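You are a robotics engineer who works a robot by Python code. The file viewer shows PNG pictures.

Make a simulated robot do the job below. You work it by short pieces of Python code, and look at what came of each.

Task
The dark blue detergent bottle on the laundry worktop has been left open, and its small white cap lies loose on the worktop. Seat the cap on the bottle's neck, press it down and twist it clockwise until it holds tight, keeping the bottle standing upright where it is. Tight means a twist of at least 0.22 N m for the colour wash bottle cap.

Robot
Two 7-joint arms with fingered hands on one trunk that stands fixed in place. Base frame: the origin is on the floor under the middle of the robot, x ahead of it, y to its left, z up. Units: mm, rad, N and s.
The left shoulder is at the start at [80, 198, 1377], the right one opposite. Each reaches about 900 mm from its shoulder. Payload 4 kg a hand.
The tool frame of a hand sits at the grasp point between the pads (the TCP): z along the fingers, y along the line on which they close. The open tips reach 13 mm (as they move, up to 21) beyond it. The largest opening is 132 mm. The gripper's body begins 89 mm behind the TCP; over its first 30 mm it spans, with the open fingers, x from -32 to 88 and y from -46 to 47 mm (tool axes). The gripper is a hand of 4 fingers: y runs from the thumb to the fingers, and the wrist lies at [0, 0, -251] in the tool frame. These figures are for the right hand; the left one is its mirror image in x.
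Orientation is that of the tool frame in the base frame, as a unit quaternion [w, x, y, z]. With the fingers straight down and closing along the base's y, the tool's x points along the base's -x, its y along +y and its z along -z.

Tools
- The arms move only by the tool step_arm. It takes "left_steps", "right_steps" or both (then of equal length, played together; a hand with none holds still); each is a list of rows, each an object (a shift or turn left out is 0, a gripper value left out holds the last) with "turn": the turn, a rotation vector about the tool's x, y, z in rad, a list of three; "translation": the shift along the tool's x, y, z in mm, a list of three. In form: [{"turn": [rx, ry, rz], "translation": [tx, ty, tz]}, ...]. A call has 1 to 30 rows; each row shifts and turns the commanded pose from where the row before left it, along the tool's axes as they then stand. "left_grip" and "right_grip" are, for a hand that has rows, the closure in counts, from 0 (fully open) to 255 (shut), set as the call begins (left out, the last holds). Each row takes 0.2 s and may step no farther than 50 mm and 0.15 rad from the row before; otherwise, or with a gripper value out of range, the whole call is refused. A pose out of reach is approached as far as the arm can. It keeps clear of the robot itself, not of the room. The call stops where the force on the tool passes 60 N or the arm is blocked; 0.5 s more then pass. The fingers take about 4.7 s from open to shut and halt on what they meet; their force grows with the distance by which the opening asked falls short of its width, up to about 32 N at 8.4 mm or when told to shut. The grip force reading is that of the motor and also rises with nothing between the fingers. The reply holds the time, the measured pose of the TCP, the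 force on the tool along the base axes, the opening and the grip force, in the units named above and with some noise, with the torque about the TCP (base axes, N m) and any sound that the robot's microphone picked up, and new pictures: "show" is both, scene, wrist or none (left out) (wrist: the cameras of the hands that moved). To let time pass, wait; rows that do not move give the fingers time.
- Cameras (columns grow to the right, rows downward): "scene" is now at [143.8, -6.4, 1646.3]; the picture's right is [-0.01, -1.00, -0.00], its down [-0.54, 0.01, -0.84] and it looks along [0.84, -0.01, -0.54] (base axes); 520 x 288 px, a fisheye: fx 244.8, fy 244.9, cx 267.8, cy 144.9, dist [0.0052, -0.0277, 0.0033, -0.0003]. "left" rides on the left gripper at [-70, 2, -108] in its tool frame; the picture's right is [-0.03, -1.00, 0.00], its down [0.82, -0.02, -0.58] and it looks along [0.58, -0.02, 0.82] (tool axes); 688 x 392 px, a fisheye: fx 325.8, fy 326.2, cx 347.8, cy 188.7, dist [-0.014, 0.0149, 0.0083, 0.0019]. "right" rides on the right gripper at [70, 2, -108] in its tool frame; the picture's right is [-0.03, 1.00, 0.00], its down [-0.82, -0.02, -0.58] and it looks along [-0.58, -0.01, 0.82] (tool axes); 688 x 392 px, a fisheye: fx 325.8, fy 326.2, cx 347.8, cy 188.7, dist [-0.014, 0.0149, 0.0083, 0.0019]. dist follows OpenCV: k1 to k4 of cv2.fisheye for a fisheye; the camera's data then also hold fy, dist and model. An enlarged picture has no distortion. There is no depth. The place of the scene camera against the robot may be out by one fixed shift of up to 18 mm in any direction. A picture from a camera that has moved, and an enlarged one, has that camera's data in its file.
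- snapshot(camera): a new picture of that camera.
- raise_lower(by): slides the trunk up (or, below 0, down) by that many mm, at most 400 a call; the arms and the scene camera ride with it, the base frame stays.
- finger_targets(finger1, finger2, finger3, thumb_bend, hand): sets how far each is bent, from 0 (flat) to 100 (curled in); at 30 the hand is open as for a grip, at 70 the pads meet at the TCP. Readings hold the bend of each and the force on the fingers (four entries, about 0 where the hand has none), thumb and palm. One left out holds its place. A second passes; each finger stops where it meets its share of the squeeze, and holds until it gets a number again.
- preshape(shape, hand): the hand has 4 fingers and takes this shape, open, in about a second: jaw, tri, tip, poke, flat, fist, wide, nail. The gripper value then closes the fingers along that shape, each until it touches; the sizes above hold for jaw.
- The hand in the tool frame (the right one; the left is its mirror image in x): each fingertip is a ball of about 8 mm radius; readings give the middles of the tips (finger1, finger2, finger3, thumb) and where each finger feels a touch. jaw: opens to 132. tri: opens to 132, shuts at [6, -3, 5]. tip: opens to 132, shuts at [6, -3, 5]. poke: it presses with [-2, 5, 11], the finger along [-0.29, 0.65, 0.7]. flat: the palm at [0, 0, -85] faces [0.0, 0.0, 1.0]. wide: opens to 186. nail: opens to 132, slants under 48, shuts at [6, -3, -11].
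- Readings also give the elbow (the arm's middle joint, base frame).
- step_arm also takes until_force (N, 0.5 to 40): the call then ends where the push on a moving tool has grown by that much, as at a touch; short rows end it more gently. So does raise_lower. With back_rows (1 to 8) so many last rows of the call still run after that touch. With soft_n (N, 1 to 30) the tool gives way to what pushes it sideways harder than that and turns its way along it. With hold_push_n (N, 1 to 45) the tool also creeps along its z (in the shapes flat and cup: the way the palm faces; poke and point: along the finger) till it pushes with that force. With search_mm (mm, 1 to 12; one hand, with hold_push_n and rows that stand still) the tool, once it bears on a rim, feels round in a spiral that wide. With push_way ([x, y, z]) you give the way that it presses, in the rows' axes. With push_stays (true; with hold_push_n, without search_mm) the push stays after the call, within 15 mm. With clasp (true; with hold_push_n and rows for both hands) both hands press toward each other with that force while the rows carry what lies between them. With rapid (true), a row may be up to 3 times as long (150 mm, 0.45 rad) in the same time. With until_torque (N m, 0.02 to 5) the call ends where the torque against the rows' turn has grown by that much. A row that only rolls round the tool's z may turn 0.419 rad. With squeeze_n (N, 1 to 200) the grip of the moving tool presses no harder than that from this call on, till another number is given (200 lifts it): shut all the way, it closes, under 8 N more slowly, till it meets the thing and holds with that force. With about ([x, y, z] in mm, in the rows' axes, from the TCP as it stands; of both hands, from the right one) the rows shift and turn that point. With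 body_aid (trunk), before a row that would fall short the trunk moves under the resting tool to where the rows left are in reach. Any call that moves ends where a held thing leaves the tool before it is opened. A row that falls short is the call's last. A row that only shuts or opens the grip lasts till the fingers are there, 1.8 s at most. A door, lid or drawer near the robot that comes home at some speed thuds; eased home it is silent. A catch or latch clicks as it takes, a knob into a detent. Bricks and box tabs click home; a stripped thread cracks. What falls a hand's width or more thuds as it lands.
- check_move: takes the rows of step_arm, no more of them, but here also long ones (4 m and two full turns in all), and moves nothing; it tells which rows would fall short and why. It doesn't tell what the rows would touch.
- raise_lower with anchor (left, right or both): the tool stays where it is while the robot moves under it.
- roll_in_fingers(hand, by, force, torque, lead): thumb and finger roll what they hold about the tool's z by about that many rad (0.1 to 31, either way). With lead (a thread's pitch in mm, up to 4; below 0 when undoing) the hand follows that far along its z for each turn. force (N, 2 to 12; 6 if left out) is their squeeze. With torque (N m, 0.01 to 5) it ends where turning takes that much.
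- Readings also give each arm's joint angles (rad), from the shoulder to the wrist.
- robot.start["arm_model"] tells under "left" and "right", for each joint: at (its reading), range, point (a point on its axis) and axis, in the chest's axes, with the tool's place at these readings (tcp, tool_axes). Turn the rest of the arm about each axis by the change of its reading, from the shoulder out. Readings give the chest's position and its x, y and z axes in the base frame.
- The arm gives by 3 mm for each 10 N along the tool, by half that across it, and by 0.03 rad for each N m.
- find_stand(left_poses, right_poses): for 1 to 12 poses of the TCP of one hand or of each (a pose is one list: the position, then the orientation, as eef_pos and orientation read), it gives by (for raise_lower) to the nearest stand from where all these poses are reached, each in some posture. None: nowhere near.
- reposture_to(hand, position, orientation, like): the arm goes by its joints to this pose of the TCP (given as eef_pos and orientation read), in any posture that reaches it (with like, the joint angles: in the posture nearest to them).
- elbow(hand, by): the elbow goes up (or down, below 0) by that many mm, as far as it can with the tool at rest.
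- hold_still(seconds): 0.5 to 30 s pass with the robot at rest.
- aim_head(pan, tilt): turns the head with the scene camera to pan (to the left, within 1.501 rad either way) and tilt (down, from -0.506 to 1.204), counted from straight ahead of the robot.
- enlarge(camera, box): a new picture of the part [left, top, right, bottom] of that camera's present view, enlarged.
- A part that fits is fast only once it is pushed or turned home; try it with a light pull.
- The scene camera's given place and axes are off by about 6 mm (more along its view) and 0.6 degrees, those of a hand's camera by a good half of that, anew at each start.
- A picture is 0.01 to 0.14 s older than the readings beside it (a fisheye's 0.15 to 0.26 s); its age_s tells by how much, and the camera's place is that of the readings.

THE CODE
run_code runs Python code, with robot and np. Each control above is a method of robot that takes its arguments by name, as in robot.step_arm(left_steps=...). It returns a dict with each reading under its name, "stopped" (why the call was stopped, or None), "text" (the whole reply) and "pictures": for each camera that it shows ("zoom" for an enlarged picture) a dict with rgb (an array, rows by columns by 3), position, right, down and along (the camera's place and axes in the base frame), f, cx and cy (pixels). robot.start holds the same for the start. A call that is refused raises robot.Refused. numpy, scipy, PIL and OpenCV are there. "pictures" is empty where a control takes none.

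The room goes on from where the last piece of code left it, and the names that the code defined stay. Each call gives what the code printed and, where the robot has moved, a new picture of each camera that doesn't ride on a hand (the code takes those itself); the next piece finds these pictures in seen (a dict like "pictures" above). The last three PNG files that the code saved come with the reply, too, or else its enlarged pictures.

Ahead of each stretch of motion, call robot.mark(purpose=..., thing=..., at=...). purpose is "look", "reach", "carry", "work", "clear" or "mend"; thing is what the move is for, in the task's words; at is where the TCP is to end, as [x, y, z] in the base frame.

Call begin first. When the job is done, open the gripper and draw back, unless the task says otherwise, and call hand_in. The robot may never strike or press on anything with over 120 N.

Request:
begin()

```text
The code runs in /workdir/runs/start0.
time: 0.0
left_eef_pos: [628.4, -105.8, 1225.1]
left_orientation: [-0.001, 0.001, 1.0, 0.001]
left_wrist_force: [0.0, 0.7, -0.6]
left_torque: [-0.01, -0.03, 0.03]
left_finger_gap: 132.0
left_grip_force: 0.1
left_shape: jaw
left_bend: [30.0, 30.0, 30.0, 30.0]
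left_finger forces: [0.0, 0.0, 0.0, 0.1, 0.0, 0.0]
left_fingertips: [[-17.9, 74.1, 5.0], [17.8, 74.3, 4.7], [18.1, -74.1, 5.4], [-17.6, -73.3, 5.3]]
left_joint angles: [-0.501, 1.342, 0.26, 0.41, 1.997, 2.697, -2.215]
left_elbow: [368.4, 38.7, 1380.1]
right_eef_pos: [290.3, -778.6, 1102.4]
right_orientation: [0.0, 0.0, 1.0, 0.0]
right_wrist_force: [-1.3, 0.4, -0.3]
right_torque: [-0.05, -0.02, -0.02]
right_finger_gap: 131.9
right_grip_force: 0.2
right_shape: jaw
right_bend: [30.0, 30.0, 30.0, 30.0]
right_finger forces: [0.0, 0.1, 0.0, 0.0, 0.0, 0.0]
right_fingertips: [[18.6, 74.0, 5.0], [-18.0, 74.0, 4.8], [-18.2, -74.5, 4.5], [18.7, -74.0, 5.0]]
right_joint angles: [1.227, 1.187, -0.108, 0.904, 2.066, 2.616, -0.733]
right_elbow: [186.0, -499.3, 1267.7]
trunk travel left (down, up): [-786.0, 54.0]
chest position: [3.7, -4.0, 1378.5]
chest axes: [[1.0, 0.0, -0.0027], [0.0, 1.0, 0.003], [0.0027, -0.003, 1.0]]
head pan, tilt: [-0.014, 0.567]
at 0 s; pictures: scene
```

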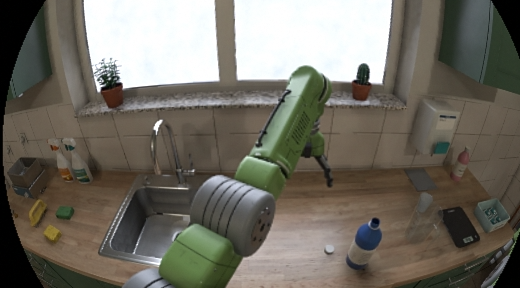

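```python
from PIL import Image
import cv2
print(robot.start.keys())
print(robot.start['arm_model'])
def save(p,name):
    Image.fromarray(p['rgb']).save(name)
def meta(p): return {k:v for k,v in p.items() if k!='rgb'}
r=robot.enlarge(camera='scene',box=[300,195,420,285]); z1=r['pictures']['zoom']; save(z1,'z1.png'); print(meta(z1), z1['rgb'].shape)
r=robot.snapshot(camera='left'); l0=r['pictures']['left']; save(l0,'l0.png'); print(meta(l0))
r=robot.snapshot(camera='right'); r0=r['pictures']['right']; save(r0,'r0.png'); print(meta(r0))
print(meta(robot.start['pictures']['scene']))
```

```text
dict_keys(['stopped', 'text', 'time', 'left_eef_pos', 'left_orientation', 'left_wrist_force', 'left_torque', 'left_finger_gap', 'left_grip_force', 'left_shape', 'left_bend', 'left_finger forces', 'left_fingertips', 'left_joint angles', 'left_elbow', 'right_eef_pos', 'right_orientation', 'right_wrist_force', 'right_torque', 'right_finger_gap', 'right_grip_force', 'right_shape', 'right_bend', 'right_finger forces', 'right_fingertips', 'right_joint angles', 'right_elbow', 'trunk travel left (down, up)', 'chest position', 'chest axes', 'head pan, tilt', 'pictures', 'arm_model'])
{'left': {'at': [-0.50126, 1.34303, 0.26093, 0.41033, 1.99631, 2.69723, -2.21552], 'range': [[-1.8675, 1.8675], [-1.15192, 2.16421], [-0.45379, 1.65806], [0.03491, 2.56563], [-2.86234, 2.86234], [-2.86234, 2.86234], [-3.00197, 3.00197]], 'point': [[76.0, 201.9, 99.8], [76.3, 201.6, -0.2], [219.9, 122.9, -37.6], [365.9, 42.9, 4.6], [456.8, -6.8, 14.4], [620.9, -96.6, 104.1], [621.2, -97.0, 34.1]], 'axis': [[-0.0027, 0.003, 1.0], [-0.4805, -0.877, 0.0013], [-0.4805, -0.877, 0.0013], [-0.4805, -0.877, 0.0013], [-0.791, 0.4328, -0.4324], [-0.5226, 0.6946, 0.4944], [-0.0043, 0.005, 1.0]], 'slides': [False, False, False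, False, False, False, False], 'tcp': [622.0, -97.9, -147.3], 'tool_axes': [[-1.0, -0.0001, -0.0043], [0.0, 1.0, -0.005], [0.0043, -0.005, -1.0]]}, 'right': {'at': [1.22697, 1.18735, -0.10734, 0.90391, 2.0656, 2.61625, -0.73286], 'range': [[-1.8675, 1.8675], [-1.15192, 2.16421], [-0.45379, 1.65806], [0.03491, 2.56563], [-2.86234, 2.86234], [-2.86234, 2.86234], [-3.00197, 3.00197]], 'point': [[76.0, -193.1, 101.0], [76.3, -193.4, 0.9], [129.0, -340.3, -61.3], [184.8, -495.8, -108.1], [219.8, -593.6, -101.5], [283.6, -772.3, -17.5], [284.0, -772.6, -87.5]], 'axis': [[0.0027, -0.003, -1.0], [-0.9414, -0.3372, -0.0015], [-0.9414, -0.3372, -0.0015], [-0.9414, -0.3372, -0.0015], [0.3077, -0.861, 0.4049], [0.6461, -0.5821, -0.4937], [0.0052, -0.0055, -1.0]], 'slides': [False, False, False, False, False, False, False], 'tcp': [284.9, -773.6, -268.8], 'tool_axes': [[-1.0, 0.0001, -0.0052], [0.0001, 1.0, -0.0055], [0.0052, -0.0055, -1.0]]}}
{'position': array([ 143.8,   -6.4, 1646.3]), 'right': array([-0.0139, -0.9999, -0.0029]), 'down': array([-0.5402,  0.01  , -0.8415]), 'along': array([ 0.8414, -0.0101, -0.5403]), 'f': 733.4, 'cx': -98.5, 'cy': -101.1, 'age_s': 0.183} (520, 520, 3)
{'position': array([ 699. , -104.6, 1333.4]), 'right': array([ 2.450e-02, -9.997e-01,  6.000e-04]), 'down': array([-0.8158, -0.0196,  0.5779]), 'along': array([-0.5778, -0.0145, -0.816 ]), 'f': 325.8, 'cx': 347.8, 'cy': 188.7, 'fy': 326.2, 'dist': array([-0.014 ,  0.0149,  0.0083,  0.0019]), 'model': 'fisheye', 'age_s': 0.204}
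{'position': array([ 221.8, -778.7, 1210.9]), 'right': array([2.700e-02, 9.997e-01, 9.000e-04]), 'down': array([ 0.8162, -0.0226,  0.5774]), 'along': array([ 0.5772, -0.0149, -0.8164]), 'f': 325.8, 'cx': 347.8, 'cy': 188.7, 'fy': 326.2, 'dist': array([-0.014 ,  0.0149,  0.0083,  0.0019]), 'model': 'fisheye', 'age_s': 0.184}
{'position': array([ 143.8,   -6.4, 1646.3]), 'right': array([-0.0139, -0.9999, -0.0029]), 'down': array([-0.5402,  0.01  , -0.8415]), 'along': array([ 0.8414, -0.0101, -0.5403]), 'f': 244.8, 'cx': 267.8, 'cy': 144.9, 'fy': 244.9, 'dist': array([ 0.0052, -0.0277,  0.0033, -0.0003]), 'model': 'fisheye', 'age_s': 0.183}
at 0 s; pictures: z1.png, l0.png, r0.png
```

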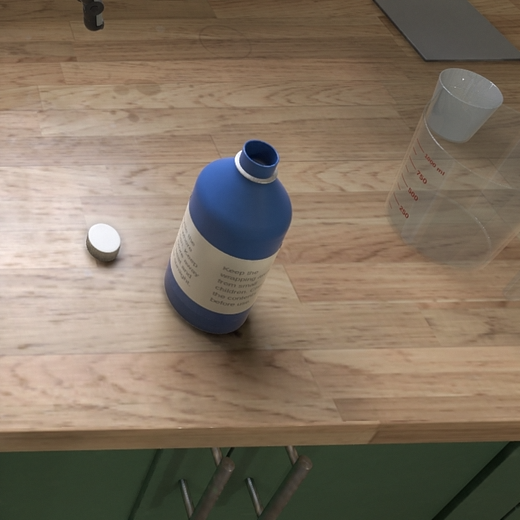

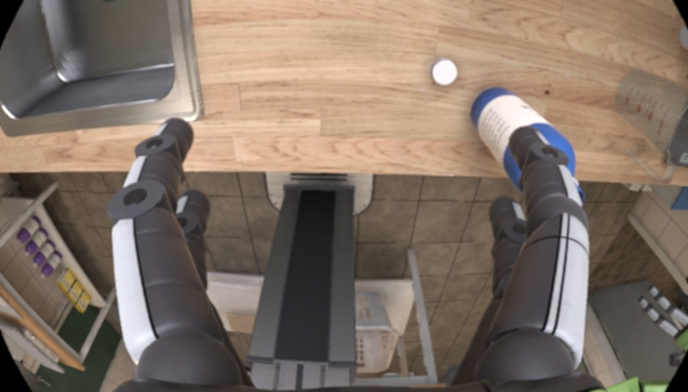

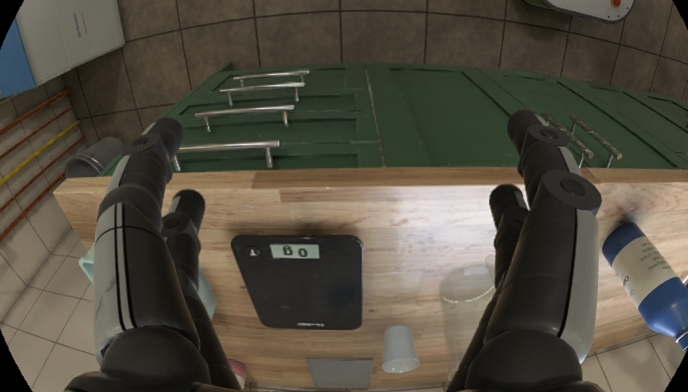

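```python
def zoom(cam,box,name):
    r=robot.enlarge(camera=cam,box=box); p=r['pictures']['zoom']; save(p,name); print(name,meta(p),p['rgb'].shape); return p
zs_cap=zoom('scene',[309,229,349,269],'a.png')
zl_cap=zoom('left',[415,42,475,102],'b.png')
zs_neck=zoom('scene',[352,204,396,248],'c.png')
```

```text
a.png {'position': array([ 143.8,   -6.4, 1646.3]), 'right': array([-0.0139, -0.9999, -0.0029]), 'down': array([-0.5402,  0.01  , -0.8415]), 'along': array([ 0.8414, -0.0101, -0.5403]), 'f': 1939.9, 'cx': -280.9, 'cy': -653.4, 'age_s': 0.183} (520, 520, 3)
b.png {'position': array([ 699. , -104.6, 1333.4]), 'right': array([ 2.450e-02, -9.997e-01,  6.000e-04]), 'down': array([-0.8158, -0.0196,  0.5779]), 'along': array([-0.5778, -0.0145, -0.816 ]), 'f': 2566.5, 'cx': -504.1, 'cy': 1357.5, 'age_s': 0.204} (688, 688, 3)
c.png {'position': array([ 143.8,   -6.4, 1646.3]), 'right': array([-0.0139, -0.9999, -0.0029]), 'down': array([-0.5402,  0.01  , -0.8415]), 'along': array([ 0.8414, -0.0101, -0.5403]), 'f': 1939.9, 'cx': -699.0, 'cy': -474.5, 'age_s': 0.183} (520, 520, 3)
at 0 s; pictures: a.png, b.png, c.png
```

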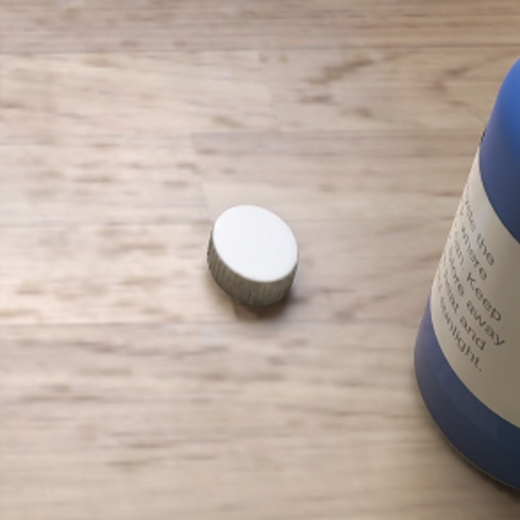

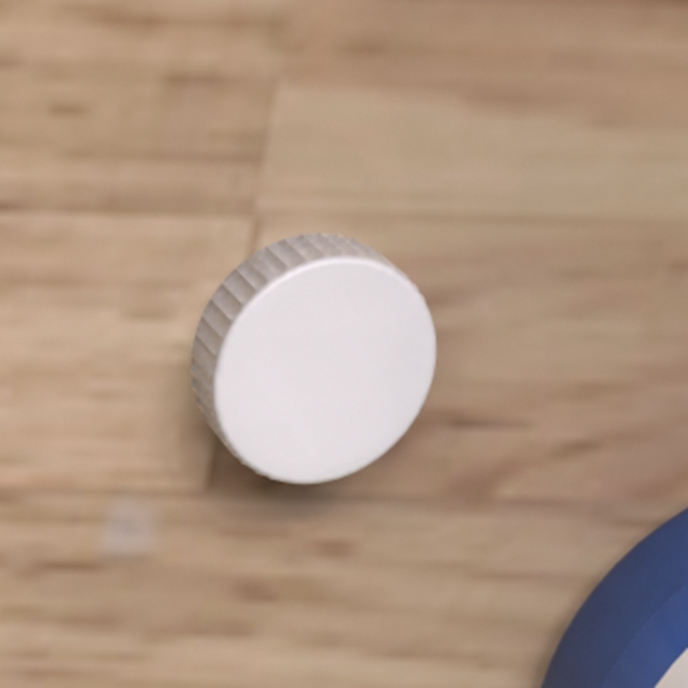

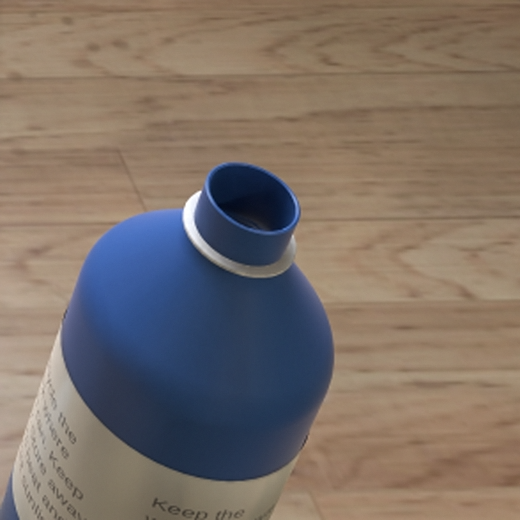

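```python
zl_b=zoom('left',[460,75,610,225],'a.png')
zr_b=zoom('right',[558,215,688,365],'b.png')
zs_b=zoom('scene',[332,210,398,276],'c.png')
```

```text
a.png {'position': array([ 699. , -104.6, 1333.4]), 'right': array([ 2.450e-02, -9.997e-01,  6.000e-04]), 'down': array([-0.8158, -0.0196,  0.5779]), 'along': array([-0.5778, -0.0145, -0.816 ]), 'f': 932.7, 'cx': -336.8, 'cy': 498.2, 'age_s': 0.204} (688, 688, 3)
b.png {'position': array([ 221.8, -778.7, 1210.9]), 'right': array([2.700e-02, 9.997e-01, 9.000e-04]), 'down': array([ 0.8162, -0.0226,  0.5774]), 'along': array([ 0.5772, -0.0149, -0.8164]), 'f': 335.6, 'cx': -32.0, 'cy': -32.0, 'age_s': 0.184} (688, 688, 3)
c.png {'position': array([ 143.8,   -6.4, 1646.3]), 'right': array([-0.0139, -0.9999, -0.0029]), 'down': array([-0.5402,  0.01  , -0.8415]), 'along': array([ 0.8414, -0.0101, -0.5403]), 'f': 1320.2, 'cx': -363.1, 'cy': -368.5, 'age_s': 0.183} (520, 520, 3)
at 0 s; pictures: a.png, b.png, c.png
```

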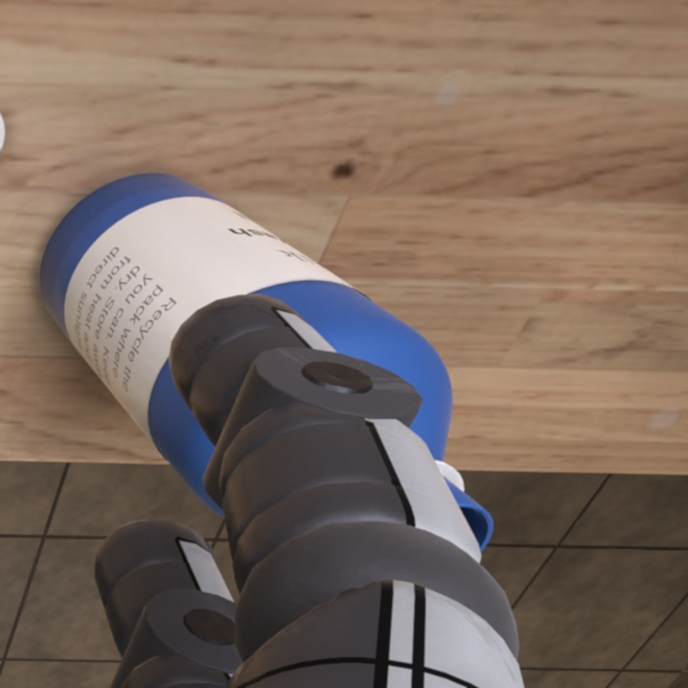

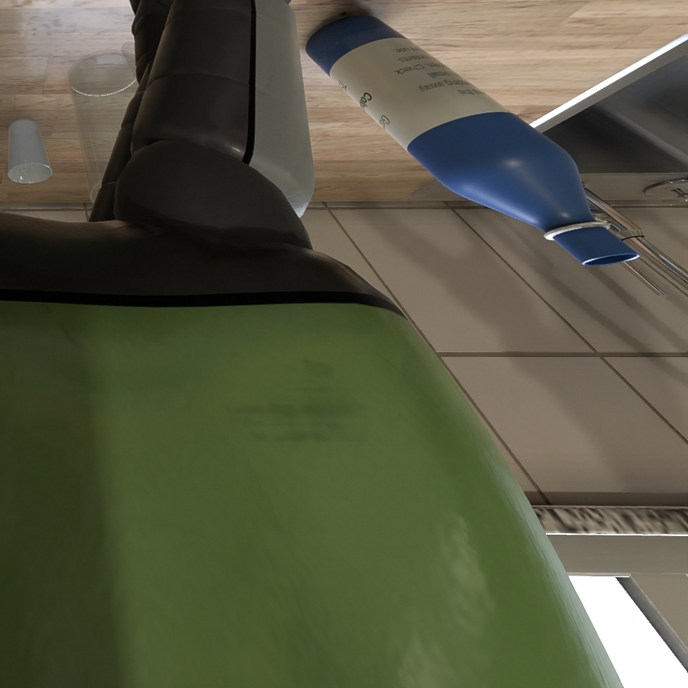

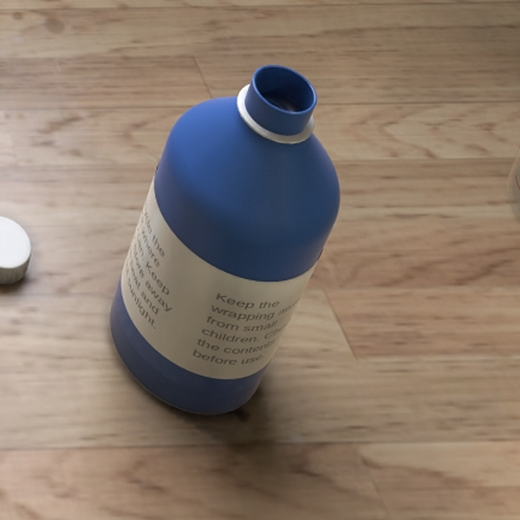

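```python
def ray(p,u,v):
    if p.get('model')=='fisheye':
        K=np.array([[p['f'],0,p['cx']],[0,p['fy'],p['cy']],[0,0,1]])
        x,y=cv2.fisheye.undistortPoints(np.array([[[u,v]]],float),K,np.array(p['dist'],float))[0,0]
    else:
        x=(u-p['cx'])/p['f']; y=(v-p['cy'])/p['f']
    d=p['along']+x*p['right']+y*p['down']
    return np.array(p['position'],float),d/np.linalg.norm(d)
def proj(p,X):
    X=np.atleast_2d(X)-p['position']
    c=np.stack([X@p['right'],X@p['down'],X@p['along']],1)
    if p.get('model')=='fisheye':
        r=np.hypot(c[:,0],c[:,1]); th=np.arctan2(r,c[:,2]); k=p['dist']
        td=th*(1+k[0]*th**2+k[1]*th**4+k[2]*th**6+k[3]*th**8)
        return np.stack([p['cx']+p['f']*td*c[:,0]/r,p['cy']+p['fy']*td*c[:,1]/r],1)
    return np.stack([p['cx']+p['f']*c[:,0]/c[:,2],p['cy']+p['f']*c[:,1]/c[:,2]],1)
def tri(*rs):
    A=np.zeros((3,3));b=np.zeros(3)
    for o,d in rs:
        M=np.eye(3)-np.outer(d,d);A+=M;b+=M@o
    X=np.linalg.solve(A,b)
    return X,[np.linalg.norm(np.cross(X-o,d)) for o,d in rs]
def onz(r,z):
    o,d=r; return o+d*(z-o[2])/d[2]
np.set_printoptions(precision=3,suppress=True)
print('cap',tri(ray(zs_cap,255,243),ray(zl_cap,326,370)))
print('neck',tri(ray(zs_neck,252,198),ray(zr_b,611,259)))
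zr_n=zoom('right',[660,320,688,360],'a.png')
zl_n=zoom('left',[565,175,600,210],'b.png')
zs_w=zoom('scene',[380,150,520,288],'c.png')
```

```text
cap (array([ 599.182, -228.925,  927.516]), [np.float64(4.583714873299323), np.float64(4.58371487329936)])
neck (array([ 547.706, -315.877, 1131.445]), [np.float64(3.4277243872652696), np.float64(3.4277243872651595)])
a.png {'position': array([ 221.8, -778.7, 1210.9]), 'right': array([0.027, 1.   , 0.001]), 'down': array([ 0.816, -0.023,  0.577]), 'along': array([ 0.577, -0.015, -0.816]), 'f': 456.7, 'cx': -291.5, 'cy': -291.5, 'age_s': 0.184} (688, 688, 3)
b.png {'position': array([ 699. , -104.6, 1333.4]), 'right': array([ 0.025, -1.   ,  0.001]), 'down': array([-0.816, -0.02 ,  0.578]), 'along': array([-0.578, -0.015, -0.816]), 'f': 2566.5, 'cx': -1927.7, 'cy': 306.0, 'age_s': 0.204} (688, 688, 3)
c.png {'position': array([ 143.8,   -6.4, 1646.3]), 'right': array([-0.014, -1.   , -0.003]), 'down': array([-0.54 ,  0.01 , -0.842]), 'along': array([ 0.841, -0.01 , -0.54 ]), 'f': 245.0, 'cx': -5.7, 'cy': -5.7, 'age_s': 0.183} (520, 520, 3)
at 0 s; pictures: a.png, b.png, c.png
```

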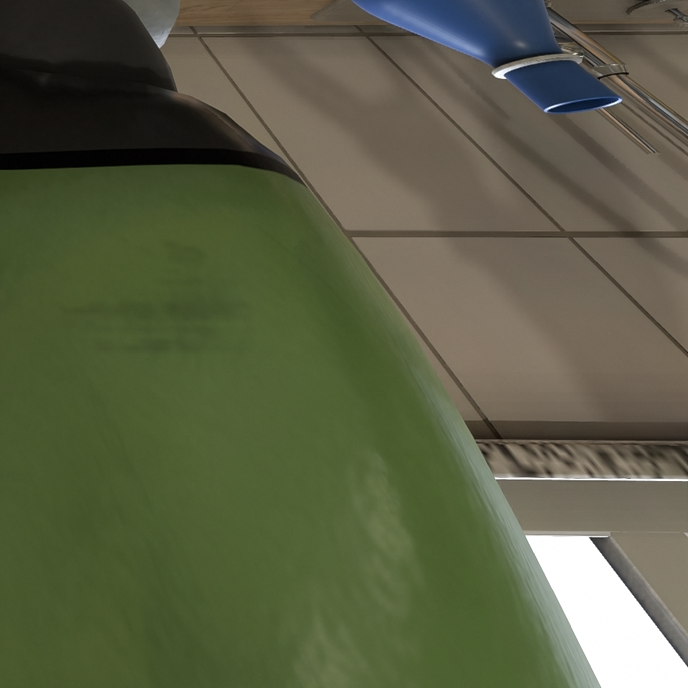

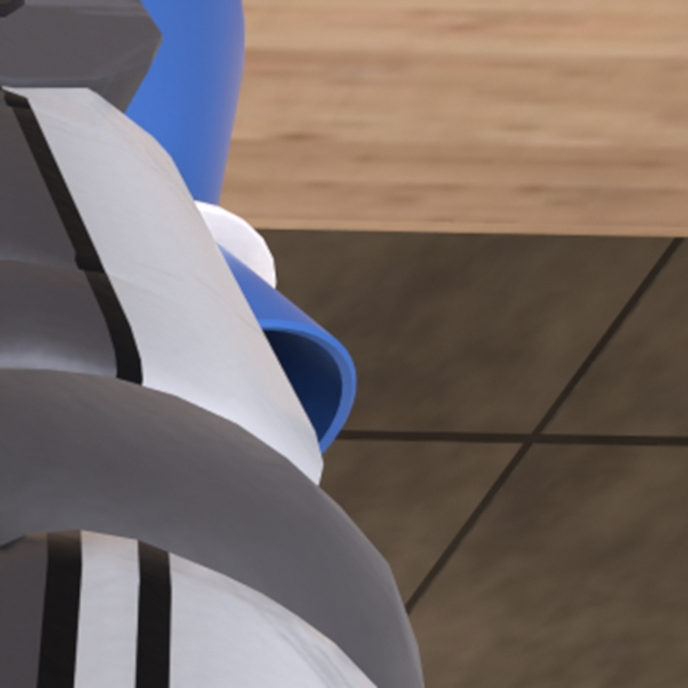

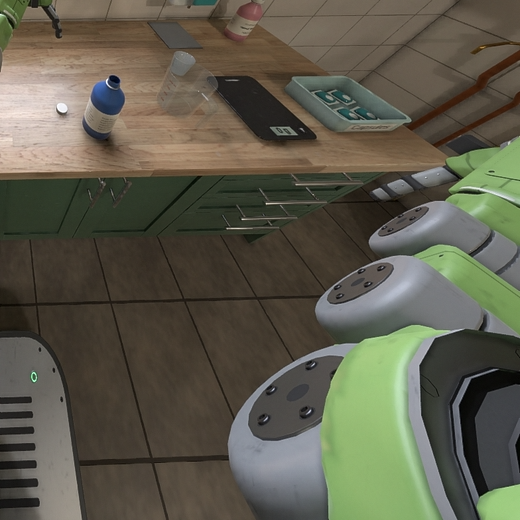

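```python
def zoomq(cam,box):
    return robot.enlarge(camera=cam,box=box)['pictures']['zoom']
def ortho(p,z,x0=380,x1=950,y0=-900,y1=0,s=1.0):
    xs=np.arange(x1,x0,-s); ys=np.arange(y1,y0,-s)
    Y,X=np.meshgrid(ys,xs)
    P=np.stack([X.ravel(),Y.ravel(),np.full(X.size,z)],1)
    uv=proj(p,P).astype(np.float32)
    return cv2.remap(p['rgb'],uv[:,0].reshape(X.shape),uv[:,1].reshape(X.shape),cv2.INTER_LINEAR)
S1=zoomq('scene',[280,180,400,288]); S2=zoomq('scene',[360,180,470,280])
L1=zoomq('left',[340,0,560,190]); R1=zoomq('right',[300,160,520,380])
o=[ortho(p,910) for p in (S1,S2,L1,R1)]
Image.fromarray(np.where(o[0]>0,o[0],o[1])).save('a.png')
Image.fromarray(o[2]).save('b.png');Image.fromarray(o[3]).save('c.png')
```

```text
at 0 s; pictures: a.png, b.png, c.png
```

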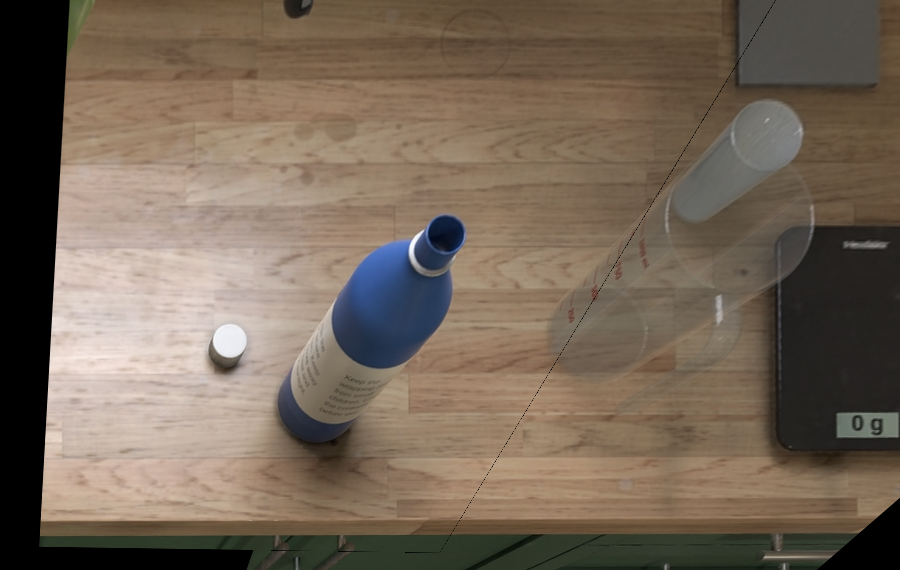

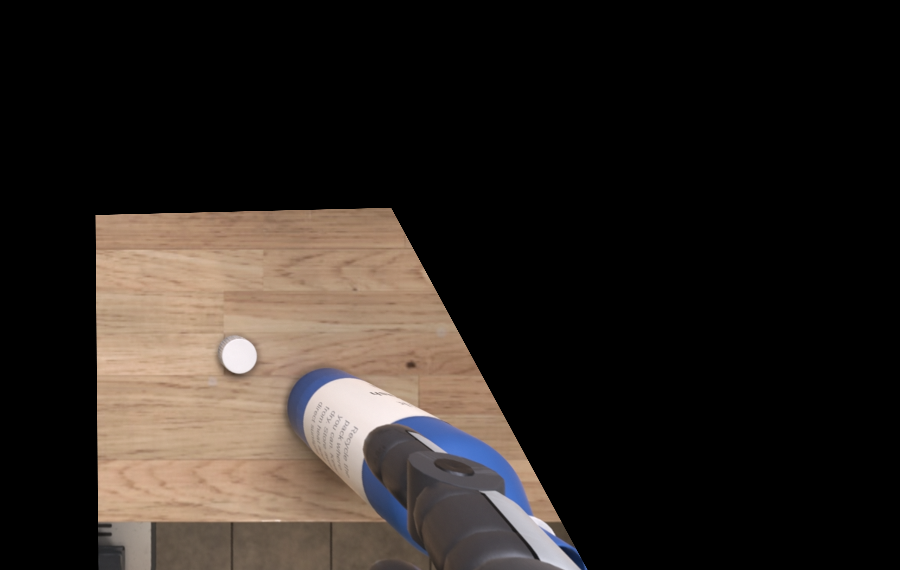

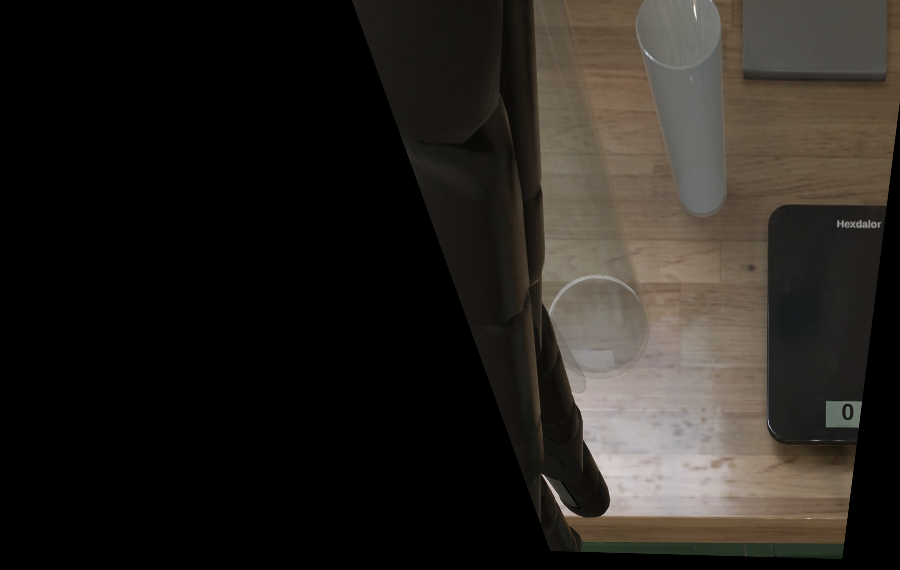

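```python
from scipy.optimize import least_squares
def sh(p,d):
    q=dict(p); q['position']=p['position']+np.array(d); return q
dS=[0,-8.5,0]
print('cap',tri(ray(sh(zs_cap,dS),255,243),ray(zl_cap,326,370)))
print('neck',tri(ray(sh(zs_neck,dS),252,198),ray(zr_n,583,104)))
def circ(c,r,n=90):
    t=np.linspace(0,2*np.pi,n); return np.stack([c[0]+r*np.cos(t),c[1]+r*np.sin(t),np.full(n,c[2])],1)
def draw(p,cs,name,col=(255,0,0)):
    im=p['rgb'].copy()
    for c,r in cs:
        uv=proj(p,circ(c,r)); cv2.polylines(im,[np.round(uv*16).astype(np.int32)],False,col,1,cv2.LINE_AA,4)
    if name: Image.fromarray(im).save(name)
    return im
def fitc(p,pts,z):
    P=np.array([onz(ray(p,*q),z)[:2] for q in pts])
    s=least_squares(lambda a:np.linalg.norm(P-a[:2],axis=1)-a[2],[*P.mean(0),15]); return s.x,np.abs(s.fun).max()
print(fitc(zl_cap,[(214,390),(437,350),(345,257),(305,484),(250,300),(400,435)],927))
print(fitc(sh(zs_cap,dS),[(212,235),(298,252),(245,205),(265,282)],927))
print(fitc(sh(zs_neck,dS),[(203,187),(301,210),(235,162),(270,235)],1131))
B=np.array([547,-324.])
cs=[([*B,1131],15),([*B,1114],18),([*B,912],38),([*B,950],38),([*B,1020],38),([*B,1065],38)]
draw(sh(zs_b,dS),cs,'a.png');draw(zl_b,cs,'b.png')
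a=draw(sh(zs_cap,dS),[([598,-233,927],17.5),([598,-233,910],17.5)],None)
b=draw(zl_cap,[([598,-233,927],17.5),([598,-233,910],17.5)],None)
Image.fromarray(np.hstack([a,b[100:620,60:580]])).save('c.png')
```

```text
cap (array([ 598.781, -233.398,  926.83 ]), [np.float64(0.5293288297273525), np.float64(0.5293288297275224)])
neck (array([ 544.525, -322.164, 1133.257]), [np.float64(1.918655435114715), np.float64(1.9186554351147278)])
(array([ 598.432, -233.673,   16.665]), np.float64(0.25766323925111223))
(array([ 598.646, -232.742,   16.606]), np.float64(0.08757362369959054))
(array([ 544.095, -321.981,   14.227]), np.float64(0.2505484002314393))
at 0 s; pictures: a.png, b.png, c.png
```

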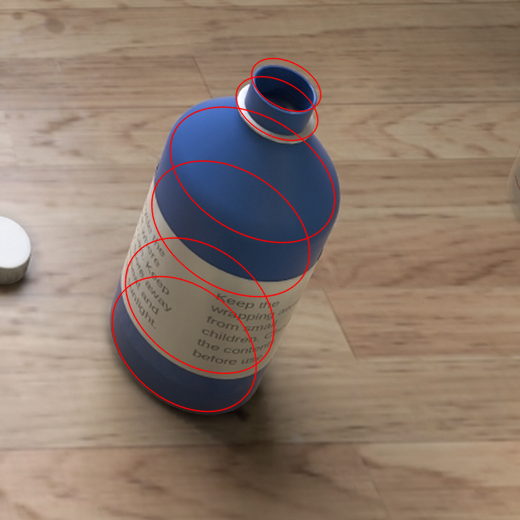

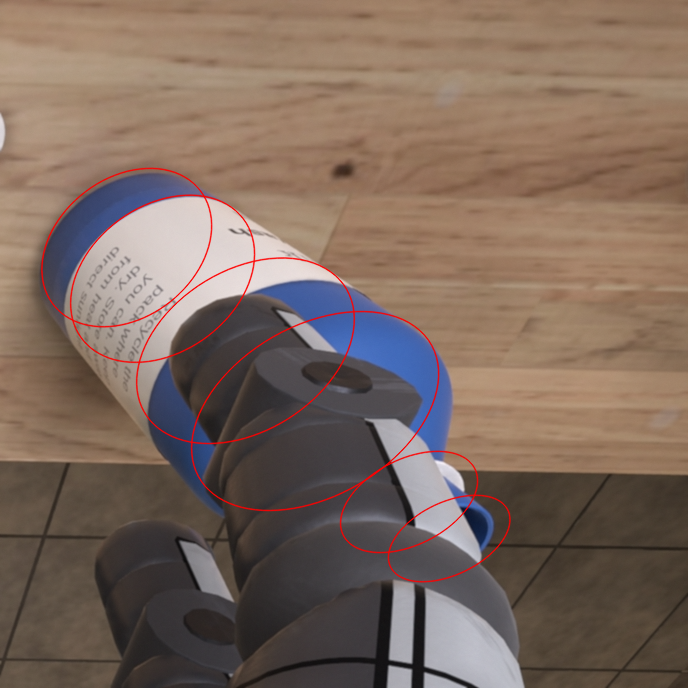

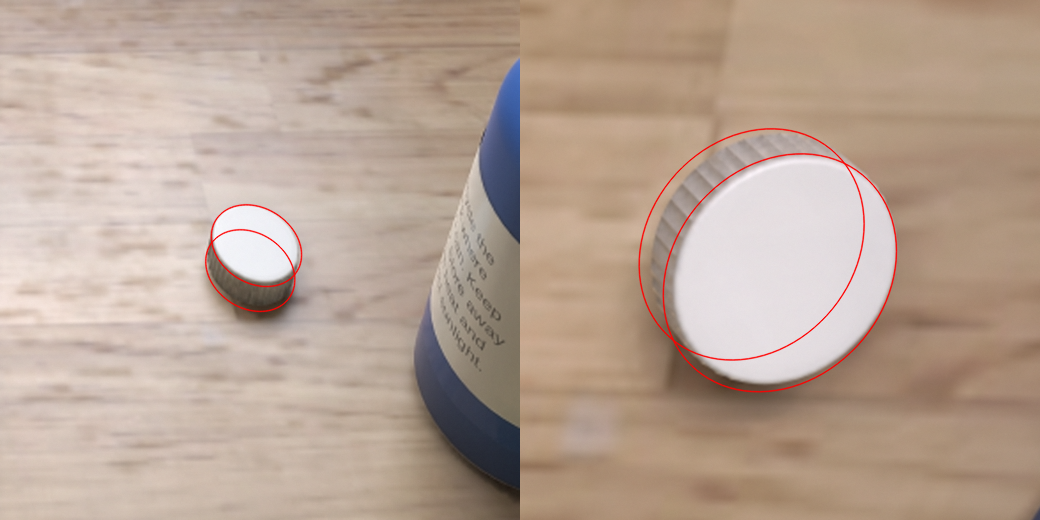

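```python
from scipy.spatial.transform import Rotation as Rot, Slerp
AM=robot.start['arm_model']
def q2R(q): return Rot.from_quat([q[1],q[2],q[3],q[0]]).as_matrix()
def R2q(R):
    q=Rot.from_matrix(R).as_quat(); return [float(q[3]),float(q[0]),float(q[1]),float(q[2])]
def fk(h,q,st=None):
    st=st or robot.start
    m=AM[h]; R=np.eye(3); t=np.zeros(3); pts=[]
    for i in range(7):
        p=np.array(m['point'][i]); a=np.array(m['axis'][i]); a=a/np.linalg.norm(a)
        pts.append(R@p+t)
        Ri=Rot.from_rotvec(a*(q[i]-m['at'][i])).as_matrix(); ti=p-Ri@p
        t=R@ti+t; R=R@Ri
    C=np.array(st['chest axes']).T; c=np.array(st['chest position'])
    return c+C@(R@np.array(m['tcp'])+t), C@R@np.array(m['tool_axes']).T, [c+C@p for p in pts]
for h in('left','right'): print(fk(h,robot.start[h+'_joint angles'])[:2])
def Rdown(yaw):
    x=np.array([np.cos(yaw),np.sin(yaw),0]); z=np.array([0,0,-1.]); return np.stack([x,np.cross(z,x),z],1)
def Rside(az,pitch):
    z=np.array([np.cos(az)*np.cos(pitch),np.sin(az)*np.cos(pitch),-np.sin(pitch)])
    x=np.array([-np.cos(az)*np.sin(pitch),-np.sin(az)*np.sin(pitch),-np.cos(pitch)])
    return np.stack([x,np.cross(z,x),z],1)
def ik(h,P,R,q0,free7=True):
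    rg=np.array(AM[h]['range']).copy()
    if free7: rg[6]=[-10,10]
    q0=np.clip(q0,rg[:,0]+1e-3,rg[:,1]-1e-3)
    def f(q):
        p,r,_=fk(h,q); return np.r_[(p-P),300*Rot.from_matrix(r@R.T).as_rotvec(),0.5*(q-q0)]
    s=least_squares(f,q0,bounds=(rg[:,0],rg[:,1])); return s.x,np.linalg.norm(s.fun[:6])
D=np.deg2rad
CAP=np.array([598.5,-233.4]); B=np.array([545,-323.])
qr=np.array(robot.start['right_joint angles']); ql=np.array(robot.start['left_joint angles'])
for P in ([*CAP,927],[*CAP,1170],[*B,1170],[*B,1130]):
    for yaw in (59,120):
        q0=qr.copy(); q0[6]=2;q0[0]=0.1
        print(P,yaw,ik('right',np.array(P),Rdown(D(yaw)),q0))
for az in (-30,-45,-60):
    for pit in (0,15,30):
        R=Rside(D(az),D(pit))
        for back in (0,170):
            P=np.array([*B,995])-back*R[:,2]
            q,e=ik('left',P,R,ql); print(az,pit,back,q,round(e,1),np.array(fk('left',q)[2])[[3,5]].round().tolist())
r=robot.enlarge(camera='scene',box=[270,110,360,200]); save(r['pictures']['zoom'],'a.png')
```

```text
(array([ 625.073, -101.275, 1228.064]), array([[-1.   , -0.   , -0.001],
       [-0.   ,  1.   , -0.001],
       [ 0.001, -0.001, -1.   ]]))
(array([ 287.833, -776.603, 1106.118]), array([[-1.   , -0.   ,  0.002],
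       [-0.   ,  1.   , -0.002],
       [-0.002, -0.002, -1.   ]]))
[np.float64(598.5), np.float64(-233.4), 927] 59 (array([ 0.07 ,  0.669, -0.153,  1.368,  2.224,  2.411,  2.696]), np.float64(0.0018479993855814703))
[np.float64(598.5), np.float64(-233.4), 927] 120 (array([ 0.069,  0.659, -0.132,  1.357,  2.225,  2.41 ,  1.632]), np.float64(0.0014410077184531492))
[np.float64(598.5), np.float64(-233.4), 1170] 59 (array([0.07 , 0.501, 1.332, 0.228, 1.845, 2.862, 2.316]), np.float64(0.004501408973211776))
[np.float64(598.5), np.float64(-233.4), 1170] 120 (array([0.07 , 0.503, 1.345, 0.204, 1.877, 2.827, 1.285]), np.float64(0.004563216619713869))
[np.float64(545.0), np.float64(-323.0), 1170] 59 (array([0.264, 0.302, 1.618, 0.141, 1.845, 2.862, 2.122]), np.float64(0.004748859582363388))
[np.float64(545.0), np.float64(-323.0), 1170] 120 (array([0.264, 0.307, 1.635, 0.107, 1.889, 2.815, 1.101]), np.float64(0.004863402601767718))
[np.float64(545.0), np.float64(-323.0), 1130] 59 (array([0.264, 0.198, 1.492, 0.371, 1.845, 2.862, 2.122]), np.float64(0.0046670090567414455))
[np.float64(545.0), np.float64(-323.0), 1130] 120 (array([0.264, 0.197, 1.511, 0.341, 1.885, 2.819, 1.097]), np.float64(0.004780277160608252))
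-30 0 0 [-1.012  0.47  -0.083  0.997  1.08   0.603  0.229] 0.0 [[172.0, 51.0, 1087.0], [327.0, -197.0, 995.0]]
-30 0 170 [-1.259 -0.045  0.008  1.573  1.308  0.857 -0.172] 0.0 [[87.0, 177.0, 1042.0], [180.0, -112.0, 995.0]]
-30 15 0 [-1.003  0.409  0.005  1.192  1.979  0.649 -0.686] 0.0 [[170.0, 57.0, 1085.0], [335.0, -202.0, 1060.0]]
-30 15 170 [-1.23  -0.058  0.111  1.829  1.932  1.054 -0.946] 0.0 [[92.0, 165.0, 1045.0], [192.0, -119.0, 1104.0]]
-30 30 0 [-0.98   0.445  0.093  1.213  2.341  0.968 -1.2  ] 0.0 [[186.0, 40.0, 1101.0], [356.0, -214.0, 1121.0]]
-30 30 170 [-1.156  0.082  0.221  1.873  2.135  1.518 -1.481] 0.0 [[120.0, 108.0, 1062.0], [229.0, -141.0, 1206.0]]
-45 0 0 [-0.822  0.44  -0.212  1.244  2.862 -0.089 -1.248] 21.4 [[178.0, 92.0, 1071.0], [383.0, -128.0, 1006.0]]
-45 0 170 [-0.928 -0.11  -0.143  1.793  1.324  0.168  0.165] 0.0 [[65.0, 218.0, 1040.0], [247.0, -25.0, 995.0]]
-45 15 0 [-0.872  0.327  0.049  1.258  2.789  0.389 -1.405] 0.0 [[176.0, 84.0, 1077.0], [373.0, -151.0, 1060.0]]
-45 15 170 [-0.92  -0.182  0.099  1.971  2.73   0.689 -1.518] 0.0 [[75.0, 204.0, 1043.0], [257.0, -35.0, 1104.0]]
-45 30 0 [-0.867  0.387  0.11   1.284  2.811  0.858 -1.676] 0.0 [[193.0, 64.0, 1093.0], [391.0, -169.0, 1121.0]]
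-45 30 170 [-0.903 -0.006  0.206  2.007  2.64   1.377 -1.858] 0.0 [[122.0, 145.0, 1053.0], [287.0, -65.0, 1206.0]]
-60 0 0 [-0.729  0.238  0.375  0.73   2.285 -0.45  -0.522] 0.0 [[204.0, 87.0, 1099.0], [419.0, -105.0, 995.0]]
-60 0 170 [-0.55  -0.495  0.788  1.113  2.019 -0.605 -0.18 ] 0.0 [[83.0, 196.0, 1081.0], [334.0, 42.0, 995.0]]
-60 15 0 [-0.735  0.081  1.143  0.035  1.78  -0.351 -0.121] 0.0 [[216.0, 74.0, 1188.0], [424.0, -113.0, 1060.0]]
-60 15 170 [-0.867 -0.001 -0.212  2.163  2.862  0.79  -1.768] 75.9 [[80.0, 198.0, 1039.0], [272.0, -28.0, 1118.0]]
-60 30 0 [-0.871  0.553 -0.212  1.509  2.862  0.994 -1.918] 54.4 [[195.0, 61.0, 1089.0], [390.0, -171.0, 1139.0]]
-60 30 170 [-0.724  0.284 -0.212  2.227  2.862  1.588 -2.265] 35.1 [[151.0, 135.0, 1053.0], [340.0, -32.0, 1229.0]]
at 0 s; pictures: a.png
```

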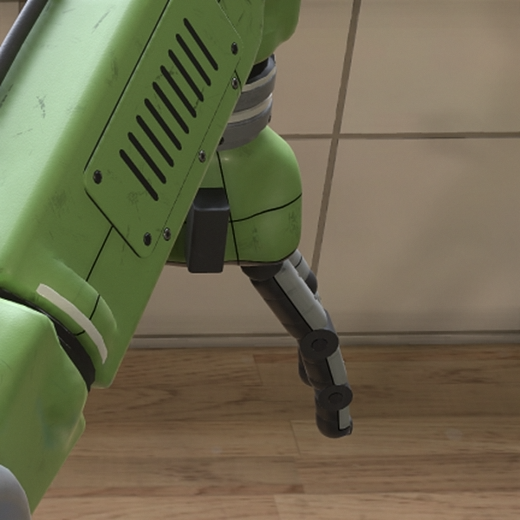

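```python
p=zoom('left',[600,270,688,380],'a.png')
p=zoomq('scene',[270,110,360,200])
st=robot.start
Pl=np.array(st['left_eef_pos']);Rl=q2R(st['left_orientation'])
im=p['rgb'].copy(); q=sh(p,dS)
def line(im,q,a,b,col=(255,0,0)):
    uv=proj(q,np.linspace(a,b,12)); cv2.polylines(im,[np.round(uv*16).astype(np.int32)],False,col,1,cv2.LINE_AA,4)
for z in(-89,-138):
    c=[Pl+Rl@np.array([x,y,z]) for x,y in((35,46),(35,-46),(-35,-46),(-35,46))]
    for i in range(4): line(im,q,c[i],c[(i+1)%4])
for t in st['left_fingertips']:
    uv=proj(q,Pl+Rl@np.array(t))[0]; cv2.circle(im,(int(uv[0]),int(uv[1])),3,(255,255,0),-1)
Image.fromarray(im).save('b.png')
p=zoom('scene',[470,200,520,288],'c.png')
```

```text
a.png {'position': array([ 699. , -104.6, 1333.4]), 'right': array([ 0.025, -1.   ,  0.001]), 'down': array([-0.816, -0.02 ,  0.578]), 'along': array([-0.578, -0.015, -0.816]), 'f': 377.9, 'cx': -122.5, 'cy': -122.5, 'age_s': 0.204} (688, 688, 3)
c.png {'position': array([ 143.8,   -6.4, 1646.3]), 'right': array([-0.014, -1.   , -0.003]), 'down': array([-0.54 ,  0.01 , -0.842]), 'along': array([ 0.841, -0.01 , -0.54 ]), 'f': 283.2, 'cx': -87.6, 'cy': -87.6, 'age_s': 0.183} (520, 520, 3)
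at 0 s; pictures: a.png, b.png, c.png
```

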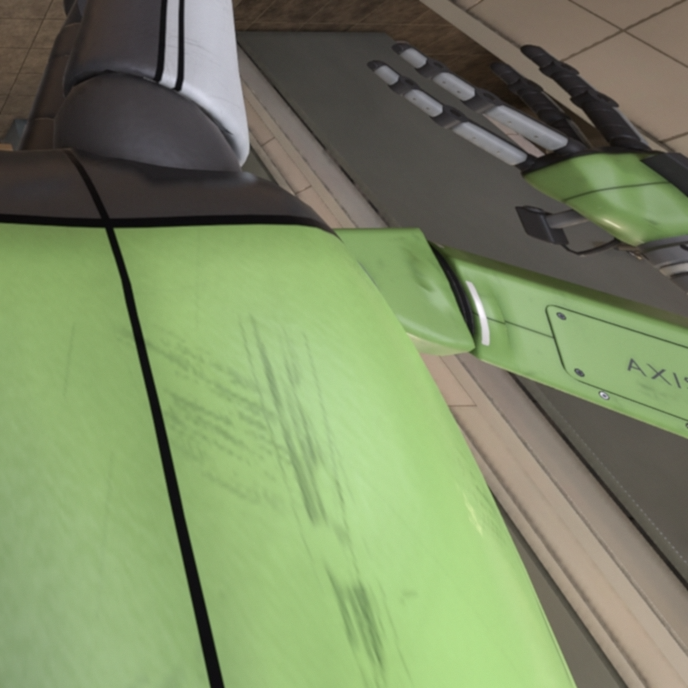

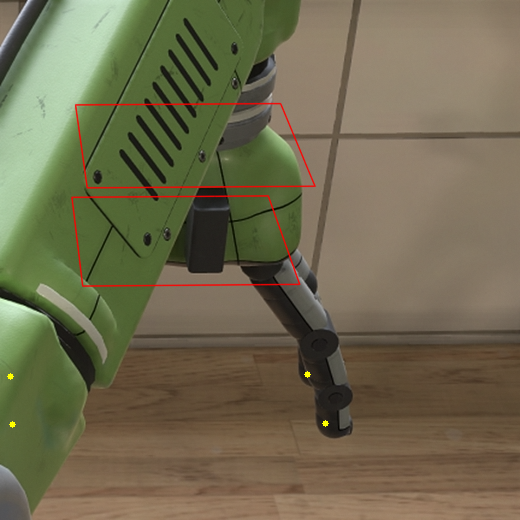

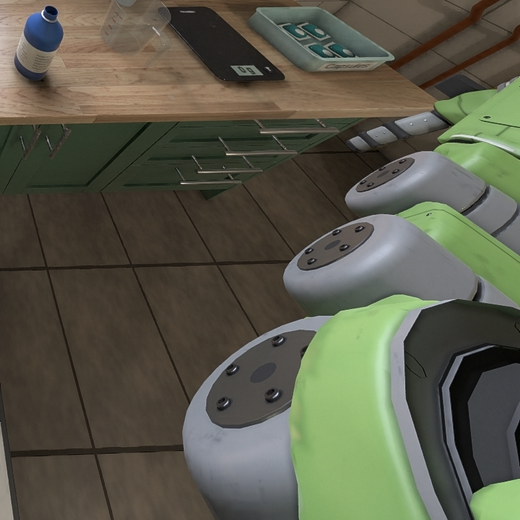

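```python
from scipy.interpolate import CubicSpline, PchipInterpolator
st=robot.start
def pose(h,s=None):
    s=s or st; return np.array(s[h+'_eef_pos'],float),q2R(s[h+'_orientation'])
def ease(n,a=0.18):
    t=(np.arange(n)+0.5)/n; v=np.minimum(1,np.minimum(t,1-t)/a); return np.r_[0,np.cumsum(v)/v.sum()]
def spline(pts,s):
    pts=np.array(pts,float); d=np.r_[0,np.cumsum(np.linalg.norm(np.diff(pts,axis=0),axis=1))]
    return CubicSpline(d/d[-1],pts,bc_type='natural')(s)
def rows(Ps,Rs):
    out=[]
    for k in range(len(Ps)-1):
        out.append({'translation':[float(v) for v in Rs[k].T@(Ps[k+1]-Ps[k])],'turn':[float(v) for v in Rot.from_matrix(Rs[k].T@Rs[k+1]).as_rotvec()]})
    return out
def slerp(R0,R1,s): return list(Slerp([0,1],Rot.from_matrix([R0,R1]))(np.clip(s,0,1)).as_matrix())
def mx(r): return max(np.linalg.norm(x['translation']) for x in r),max(np.linalg.norm(x['turn']) for x in r)
def yawof(R): return np.arctan2(R[1,0],R[0,0])
def yawpath(R0,dy,s):
    y0=yawof(R0); E=Rot.from_matrix(R0@Rdown(y0).T).as_rotvec()
    return [Rot.from_rotvec(E*(1-u)).as_matrix()@Rdown(y0+dy*u) for u in s]
s=ease(30)
Pr,Rr=pose('right'); Pl,Rl=pose('left')
PR=spline([Pr,[470,-610,1160],[590,-400,1180],[618,-260,1150],[609,-220,1030]],s)
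RR=yawpath(Rr,D(190),s)
PL=spline([Pl,[570,-30,1150],[480,-10,1060]],s)
RL=slerp(Rl,Rside(D(-28),D(28)),s)
rr=rows(PR,RR); rl=rows(PL,RL); print(mx(rr),mx(rl))
print(PR.round()[::2])
print(ik('left',PL[-1],RL[-1],ql))
print(robot.check_move(left_steps=rl,right_steps=rr)['text'])
```

```text
(np.float64(34.71802294992483), np.float64(0.13463968515384914)) (np.float64(10.533707057744442), np.float64(0.04785912357350167))
[[ 290. -779. 1102.]
 [ 299. -771. 1105.]
 [ 325. -749. 1114.]
 [ 367. -712. 1129.]
 [ 412. -671. 1143.]
 [ 454. -628. 1156.]
 [ 493. -582. 1166.]
 [ 528. -533. 1173.]
 [ 559. -479. 1177.]
 [ 584. -419. 1180.]
 [ 603. -352. 1179.]
 [ 615. -290. 1168.]
 [ 618. -247. 1134.]
 [ 614. -228. 1081.]
 [ 610. -222. 1043.]
 [ 609. -220. 1030.]]
(array([-0.469, -0.318,  0.125,  2.32 ,  2.823,  1.229, -1.929]), np.float64(0.005627378718839264))
every row is in reach
left fingertips at the last pose, as now bent (base frame): [[524.0, 52.0, 1074.0], [509.0, 59.0, 1042.0], [439.0, -71.0, 1042.0], [454.0, -79.0, 1074.0]]
right fingertips at the last pose, as now bent (base frame): [[639.0, -289.0, 1026.0], [604.0, -295.0, 1026.0], [578.0, -149.0, 1026.0], [614.0, -143.0, 1026.0]]
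at 0 s; pictures: scene
```

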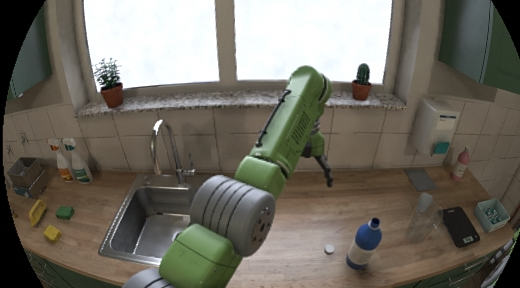

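```python
PR=spline([Pr,[475,-610,1160],[603,-400,1180],[628,-258,1150],[610,-219,1030]],s)
PL=spline([Pl,[575,-40,1150],[490,-20,1060]],s)
RL=slerp(Rl,Rside(D(-16),D(28)),s)
rr=rows(PR,RR); rl=rows(PL,RL)
c=robot.check_move(left_steps=rl,right_steps=rr)['text']; print(c)
if c.startswith('every row'):
    robot.mark(purpose='reach',thing='small white cap',at=[598,-233,928])
    st=robot.step_arm(left_steps=rl,right_steps=rr,right_grip=155,show='wrist')
    print(st['text'])
    r1=st['pictures']['right']; l1=st['pictures']['left']; save(r1,'a.png'); save(l1,'b.png'); st1=st
```

```text
every row is in reach
left fingertips at the last pose, as now bent (base frame): [[520.0, 50.0, 1074.0], [504.0, 54.0, 1042.0], [464.0, -88.0, 1042.0], [480.0, -93.0, 1074.0]]
right fingertips at the last pose, as now bent (base frame): [[640.0, -288.0, 1026.0], [605.0, -294.0, 1026.0], [579.0, -148.0, 1026.0], [615.0, -142.0, 1026.0]]
time: 7.0
left_eef_pos: [486.9, -18.2, 1059.7]
left_orientation: [0.512, 0.119, 0.848, -0.07]
left_wrist_force: [-0.3, 1.2, 0.9]
left_torque: [0.0, -0.01, 0.01]
left_finger_gap: 132.0
left_grip_force: 0.0
left_shape: jaw
left_bend: [30.0, 30.0, 30.0, 30.0]
left_finger forces: [0.0, 0.0, 0.1, 0.0, 0.0, 0.1]
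left_fingertips: [[-17.9, 74.1, 5.0], [17.8, 74.3, 4.7], [18.1, -74.1, 5.4], [-17.6, -73.3, 5.3]]
left_joint angles: [-0.679, -0.571, 0.646, 1.97, 2.391, 1.216, -1.491]
left_elbow: [46.0, 222.6, 1071.6]
right_eef_pos: [610.2, -218.9, 1029.2]
right_orientation: [0.002, 0.996, 0.087, 0.0]
right_wrist_force: [0.4, 0.1, -0.1]
right_torque: [0.01, 0.01, 0.01]
right_finger_gap: 51.7
right_grip_force: 0.1
right_shape: jaw
right_bend: [55.0, 55.0, 55.0, 54.0]
right_finger forces: [0.1, 0.1, 0.0, 0.0, 0.0, 0.1]
right_fingertips: [[18.2, 32.7, 5.1], [-18.9, 33.8, 5.0], [-17.9, -33.9, 5.5], [18.0, -34.3, 5.8]]
right_joint angles: [0.038, 0.323, 1.127, 0.4, 2.267, 2.344, -2.653]
right_elbow: [304.2, -206.0, 1234.1]
left joints allow a turn about the tool's z of: [1.571, -4.538]
right joints allow a turn about the tool's z of: [5.934, -0.349]
trunk travel left (down, up): [-786.0, 54.0]
chest position: [4.0, -0.4, 1377.2]
chest axes: [[1.0, 0.0, -0.0021], [0.0, 1.0, 0.0003], [0.0021, -0.0003, 1.0]]
head pan, tilt: [-0.014, 0.567]
at 7 s; pictures: scene, a.png, b.png
```

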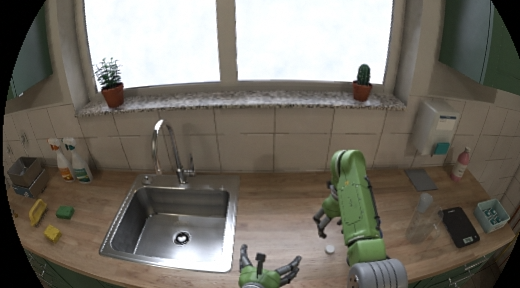

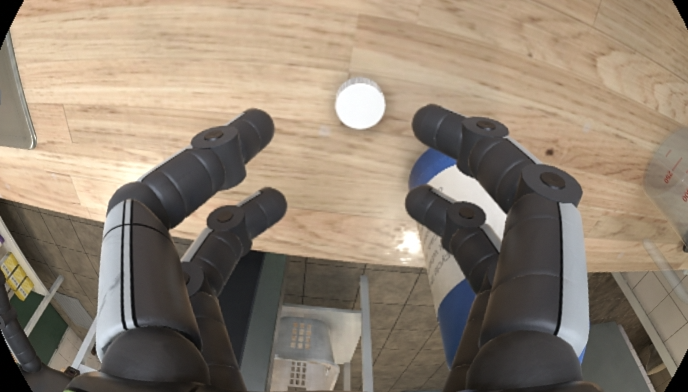

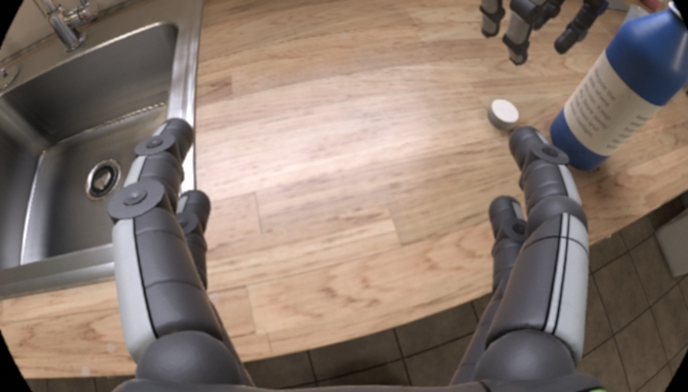

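```python
zr_cap=zoomq('right',[320,65,400,145]); zl_cap2=zoomq('left',[474,85,534,145])
cs=[([*CAP,927],16.7),([*CAP,911],17)]
a=draw(zr_cap,cs,None); b=draw(zl_cap2,cs,None)
Image.fromarray(np.hstack([a,b])).save('a.png')
def tips(p,h,s=None,im=None):
    s=s or st; P,R=pose(h,s); im=p['rgb'].copy() if im is None else im
    for t in s[h+'_fingertips']:
        X=P+R@np.array(t); d=X-p['position']; d/=np.linalg.norm(d); u=np.cross(d,[0.1,0.2,1]);u/=np.linalg.norm(u);v=np.cross(d,u)
        a=np.linspace(0,2*np.pi,40)[:,None]; uv=proj(p,X+8*(np.cos(a)*u+np.sin(a)*v))
        cv2.polylines(im,[np.round(uv*16).astype(np.int32)],False,(255,255,0),1,cv2.LINE_AA,4)
    return im
zr_f=zoomq('right',[215,50,475,310]); Image.fromarray(tips(zr_f,'right')).save('b.png')
zl_w=zoomq('left',[470,0,680,180])
cs=[([*B,1128],14.3),([*B,1112],18),([*B,912],38.5),([*B,950],38.5),([*B,1030],38.5),([*B,1070],38.5)]
Image.fromarray(tips(zl_w,'right',im=draw(zl_w,cs,None))).save('c.png')
```

```text
at 7 s; pictures: a.png, b.png, c.png
```

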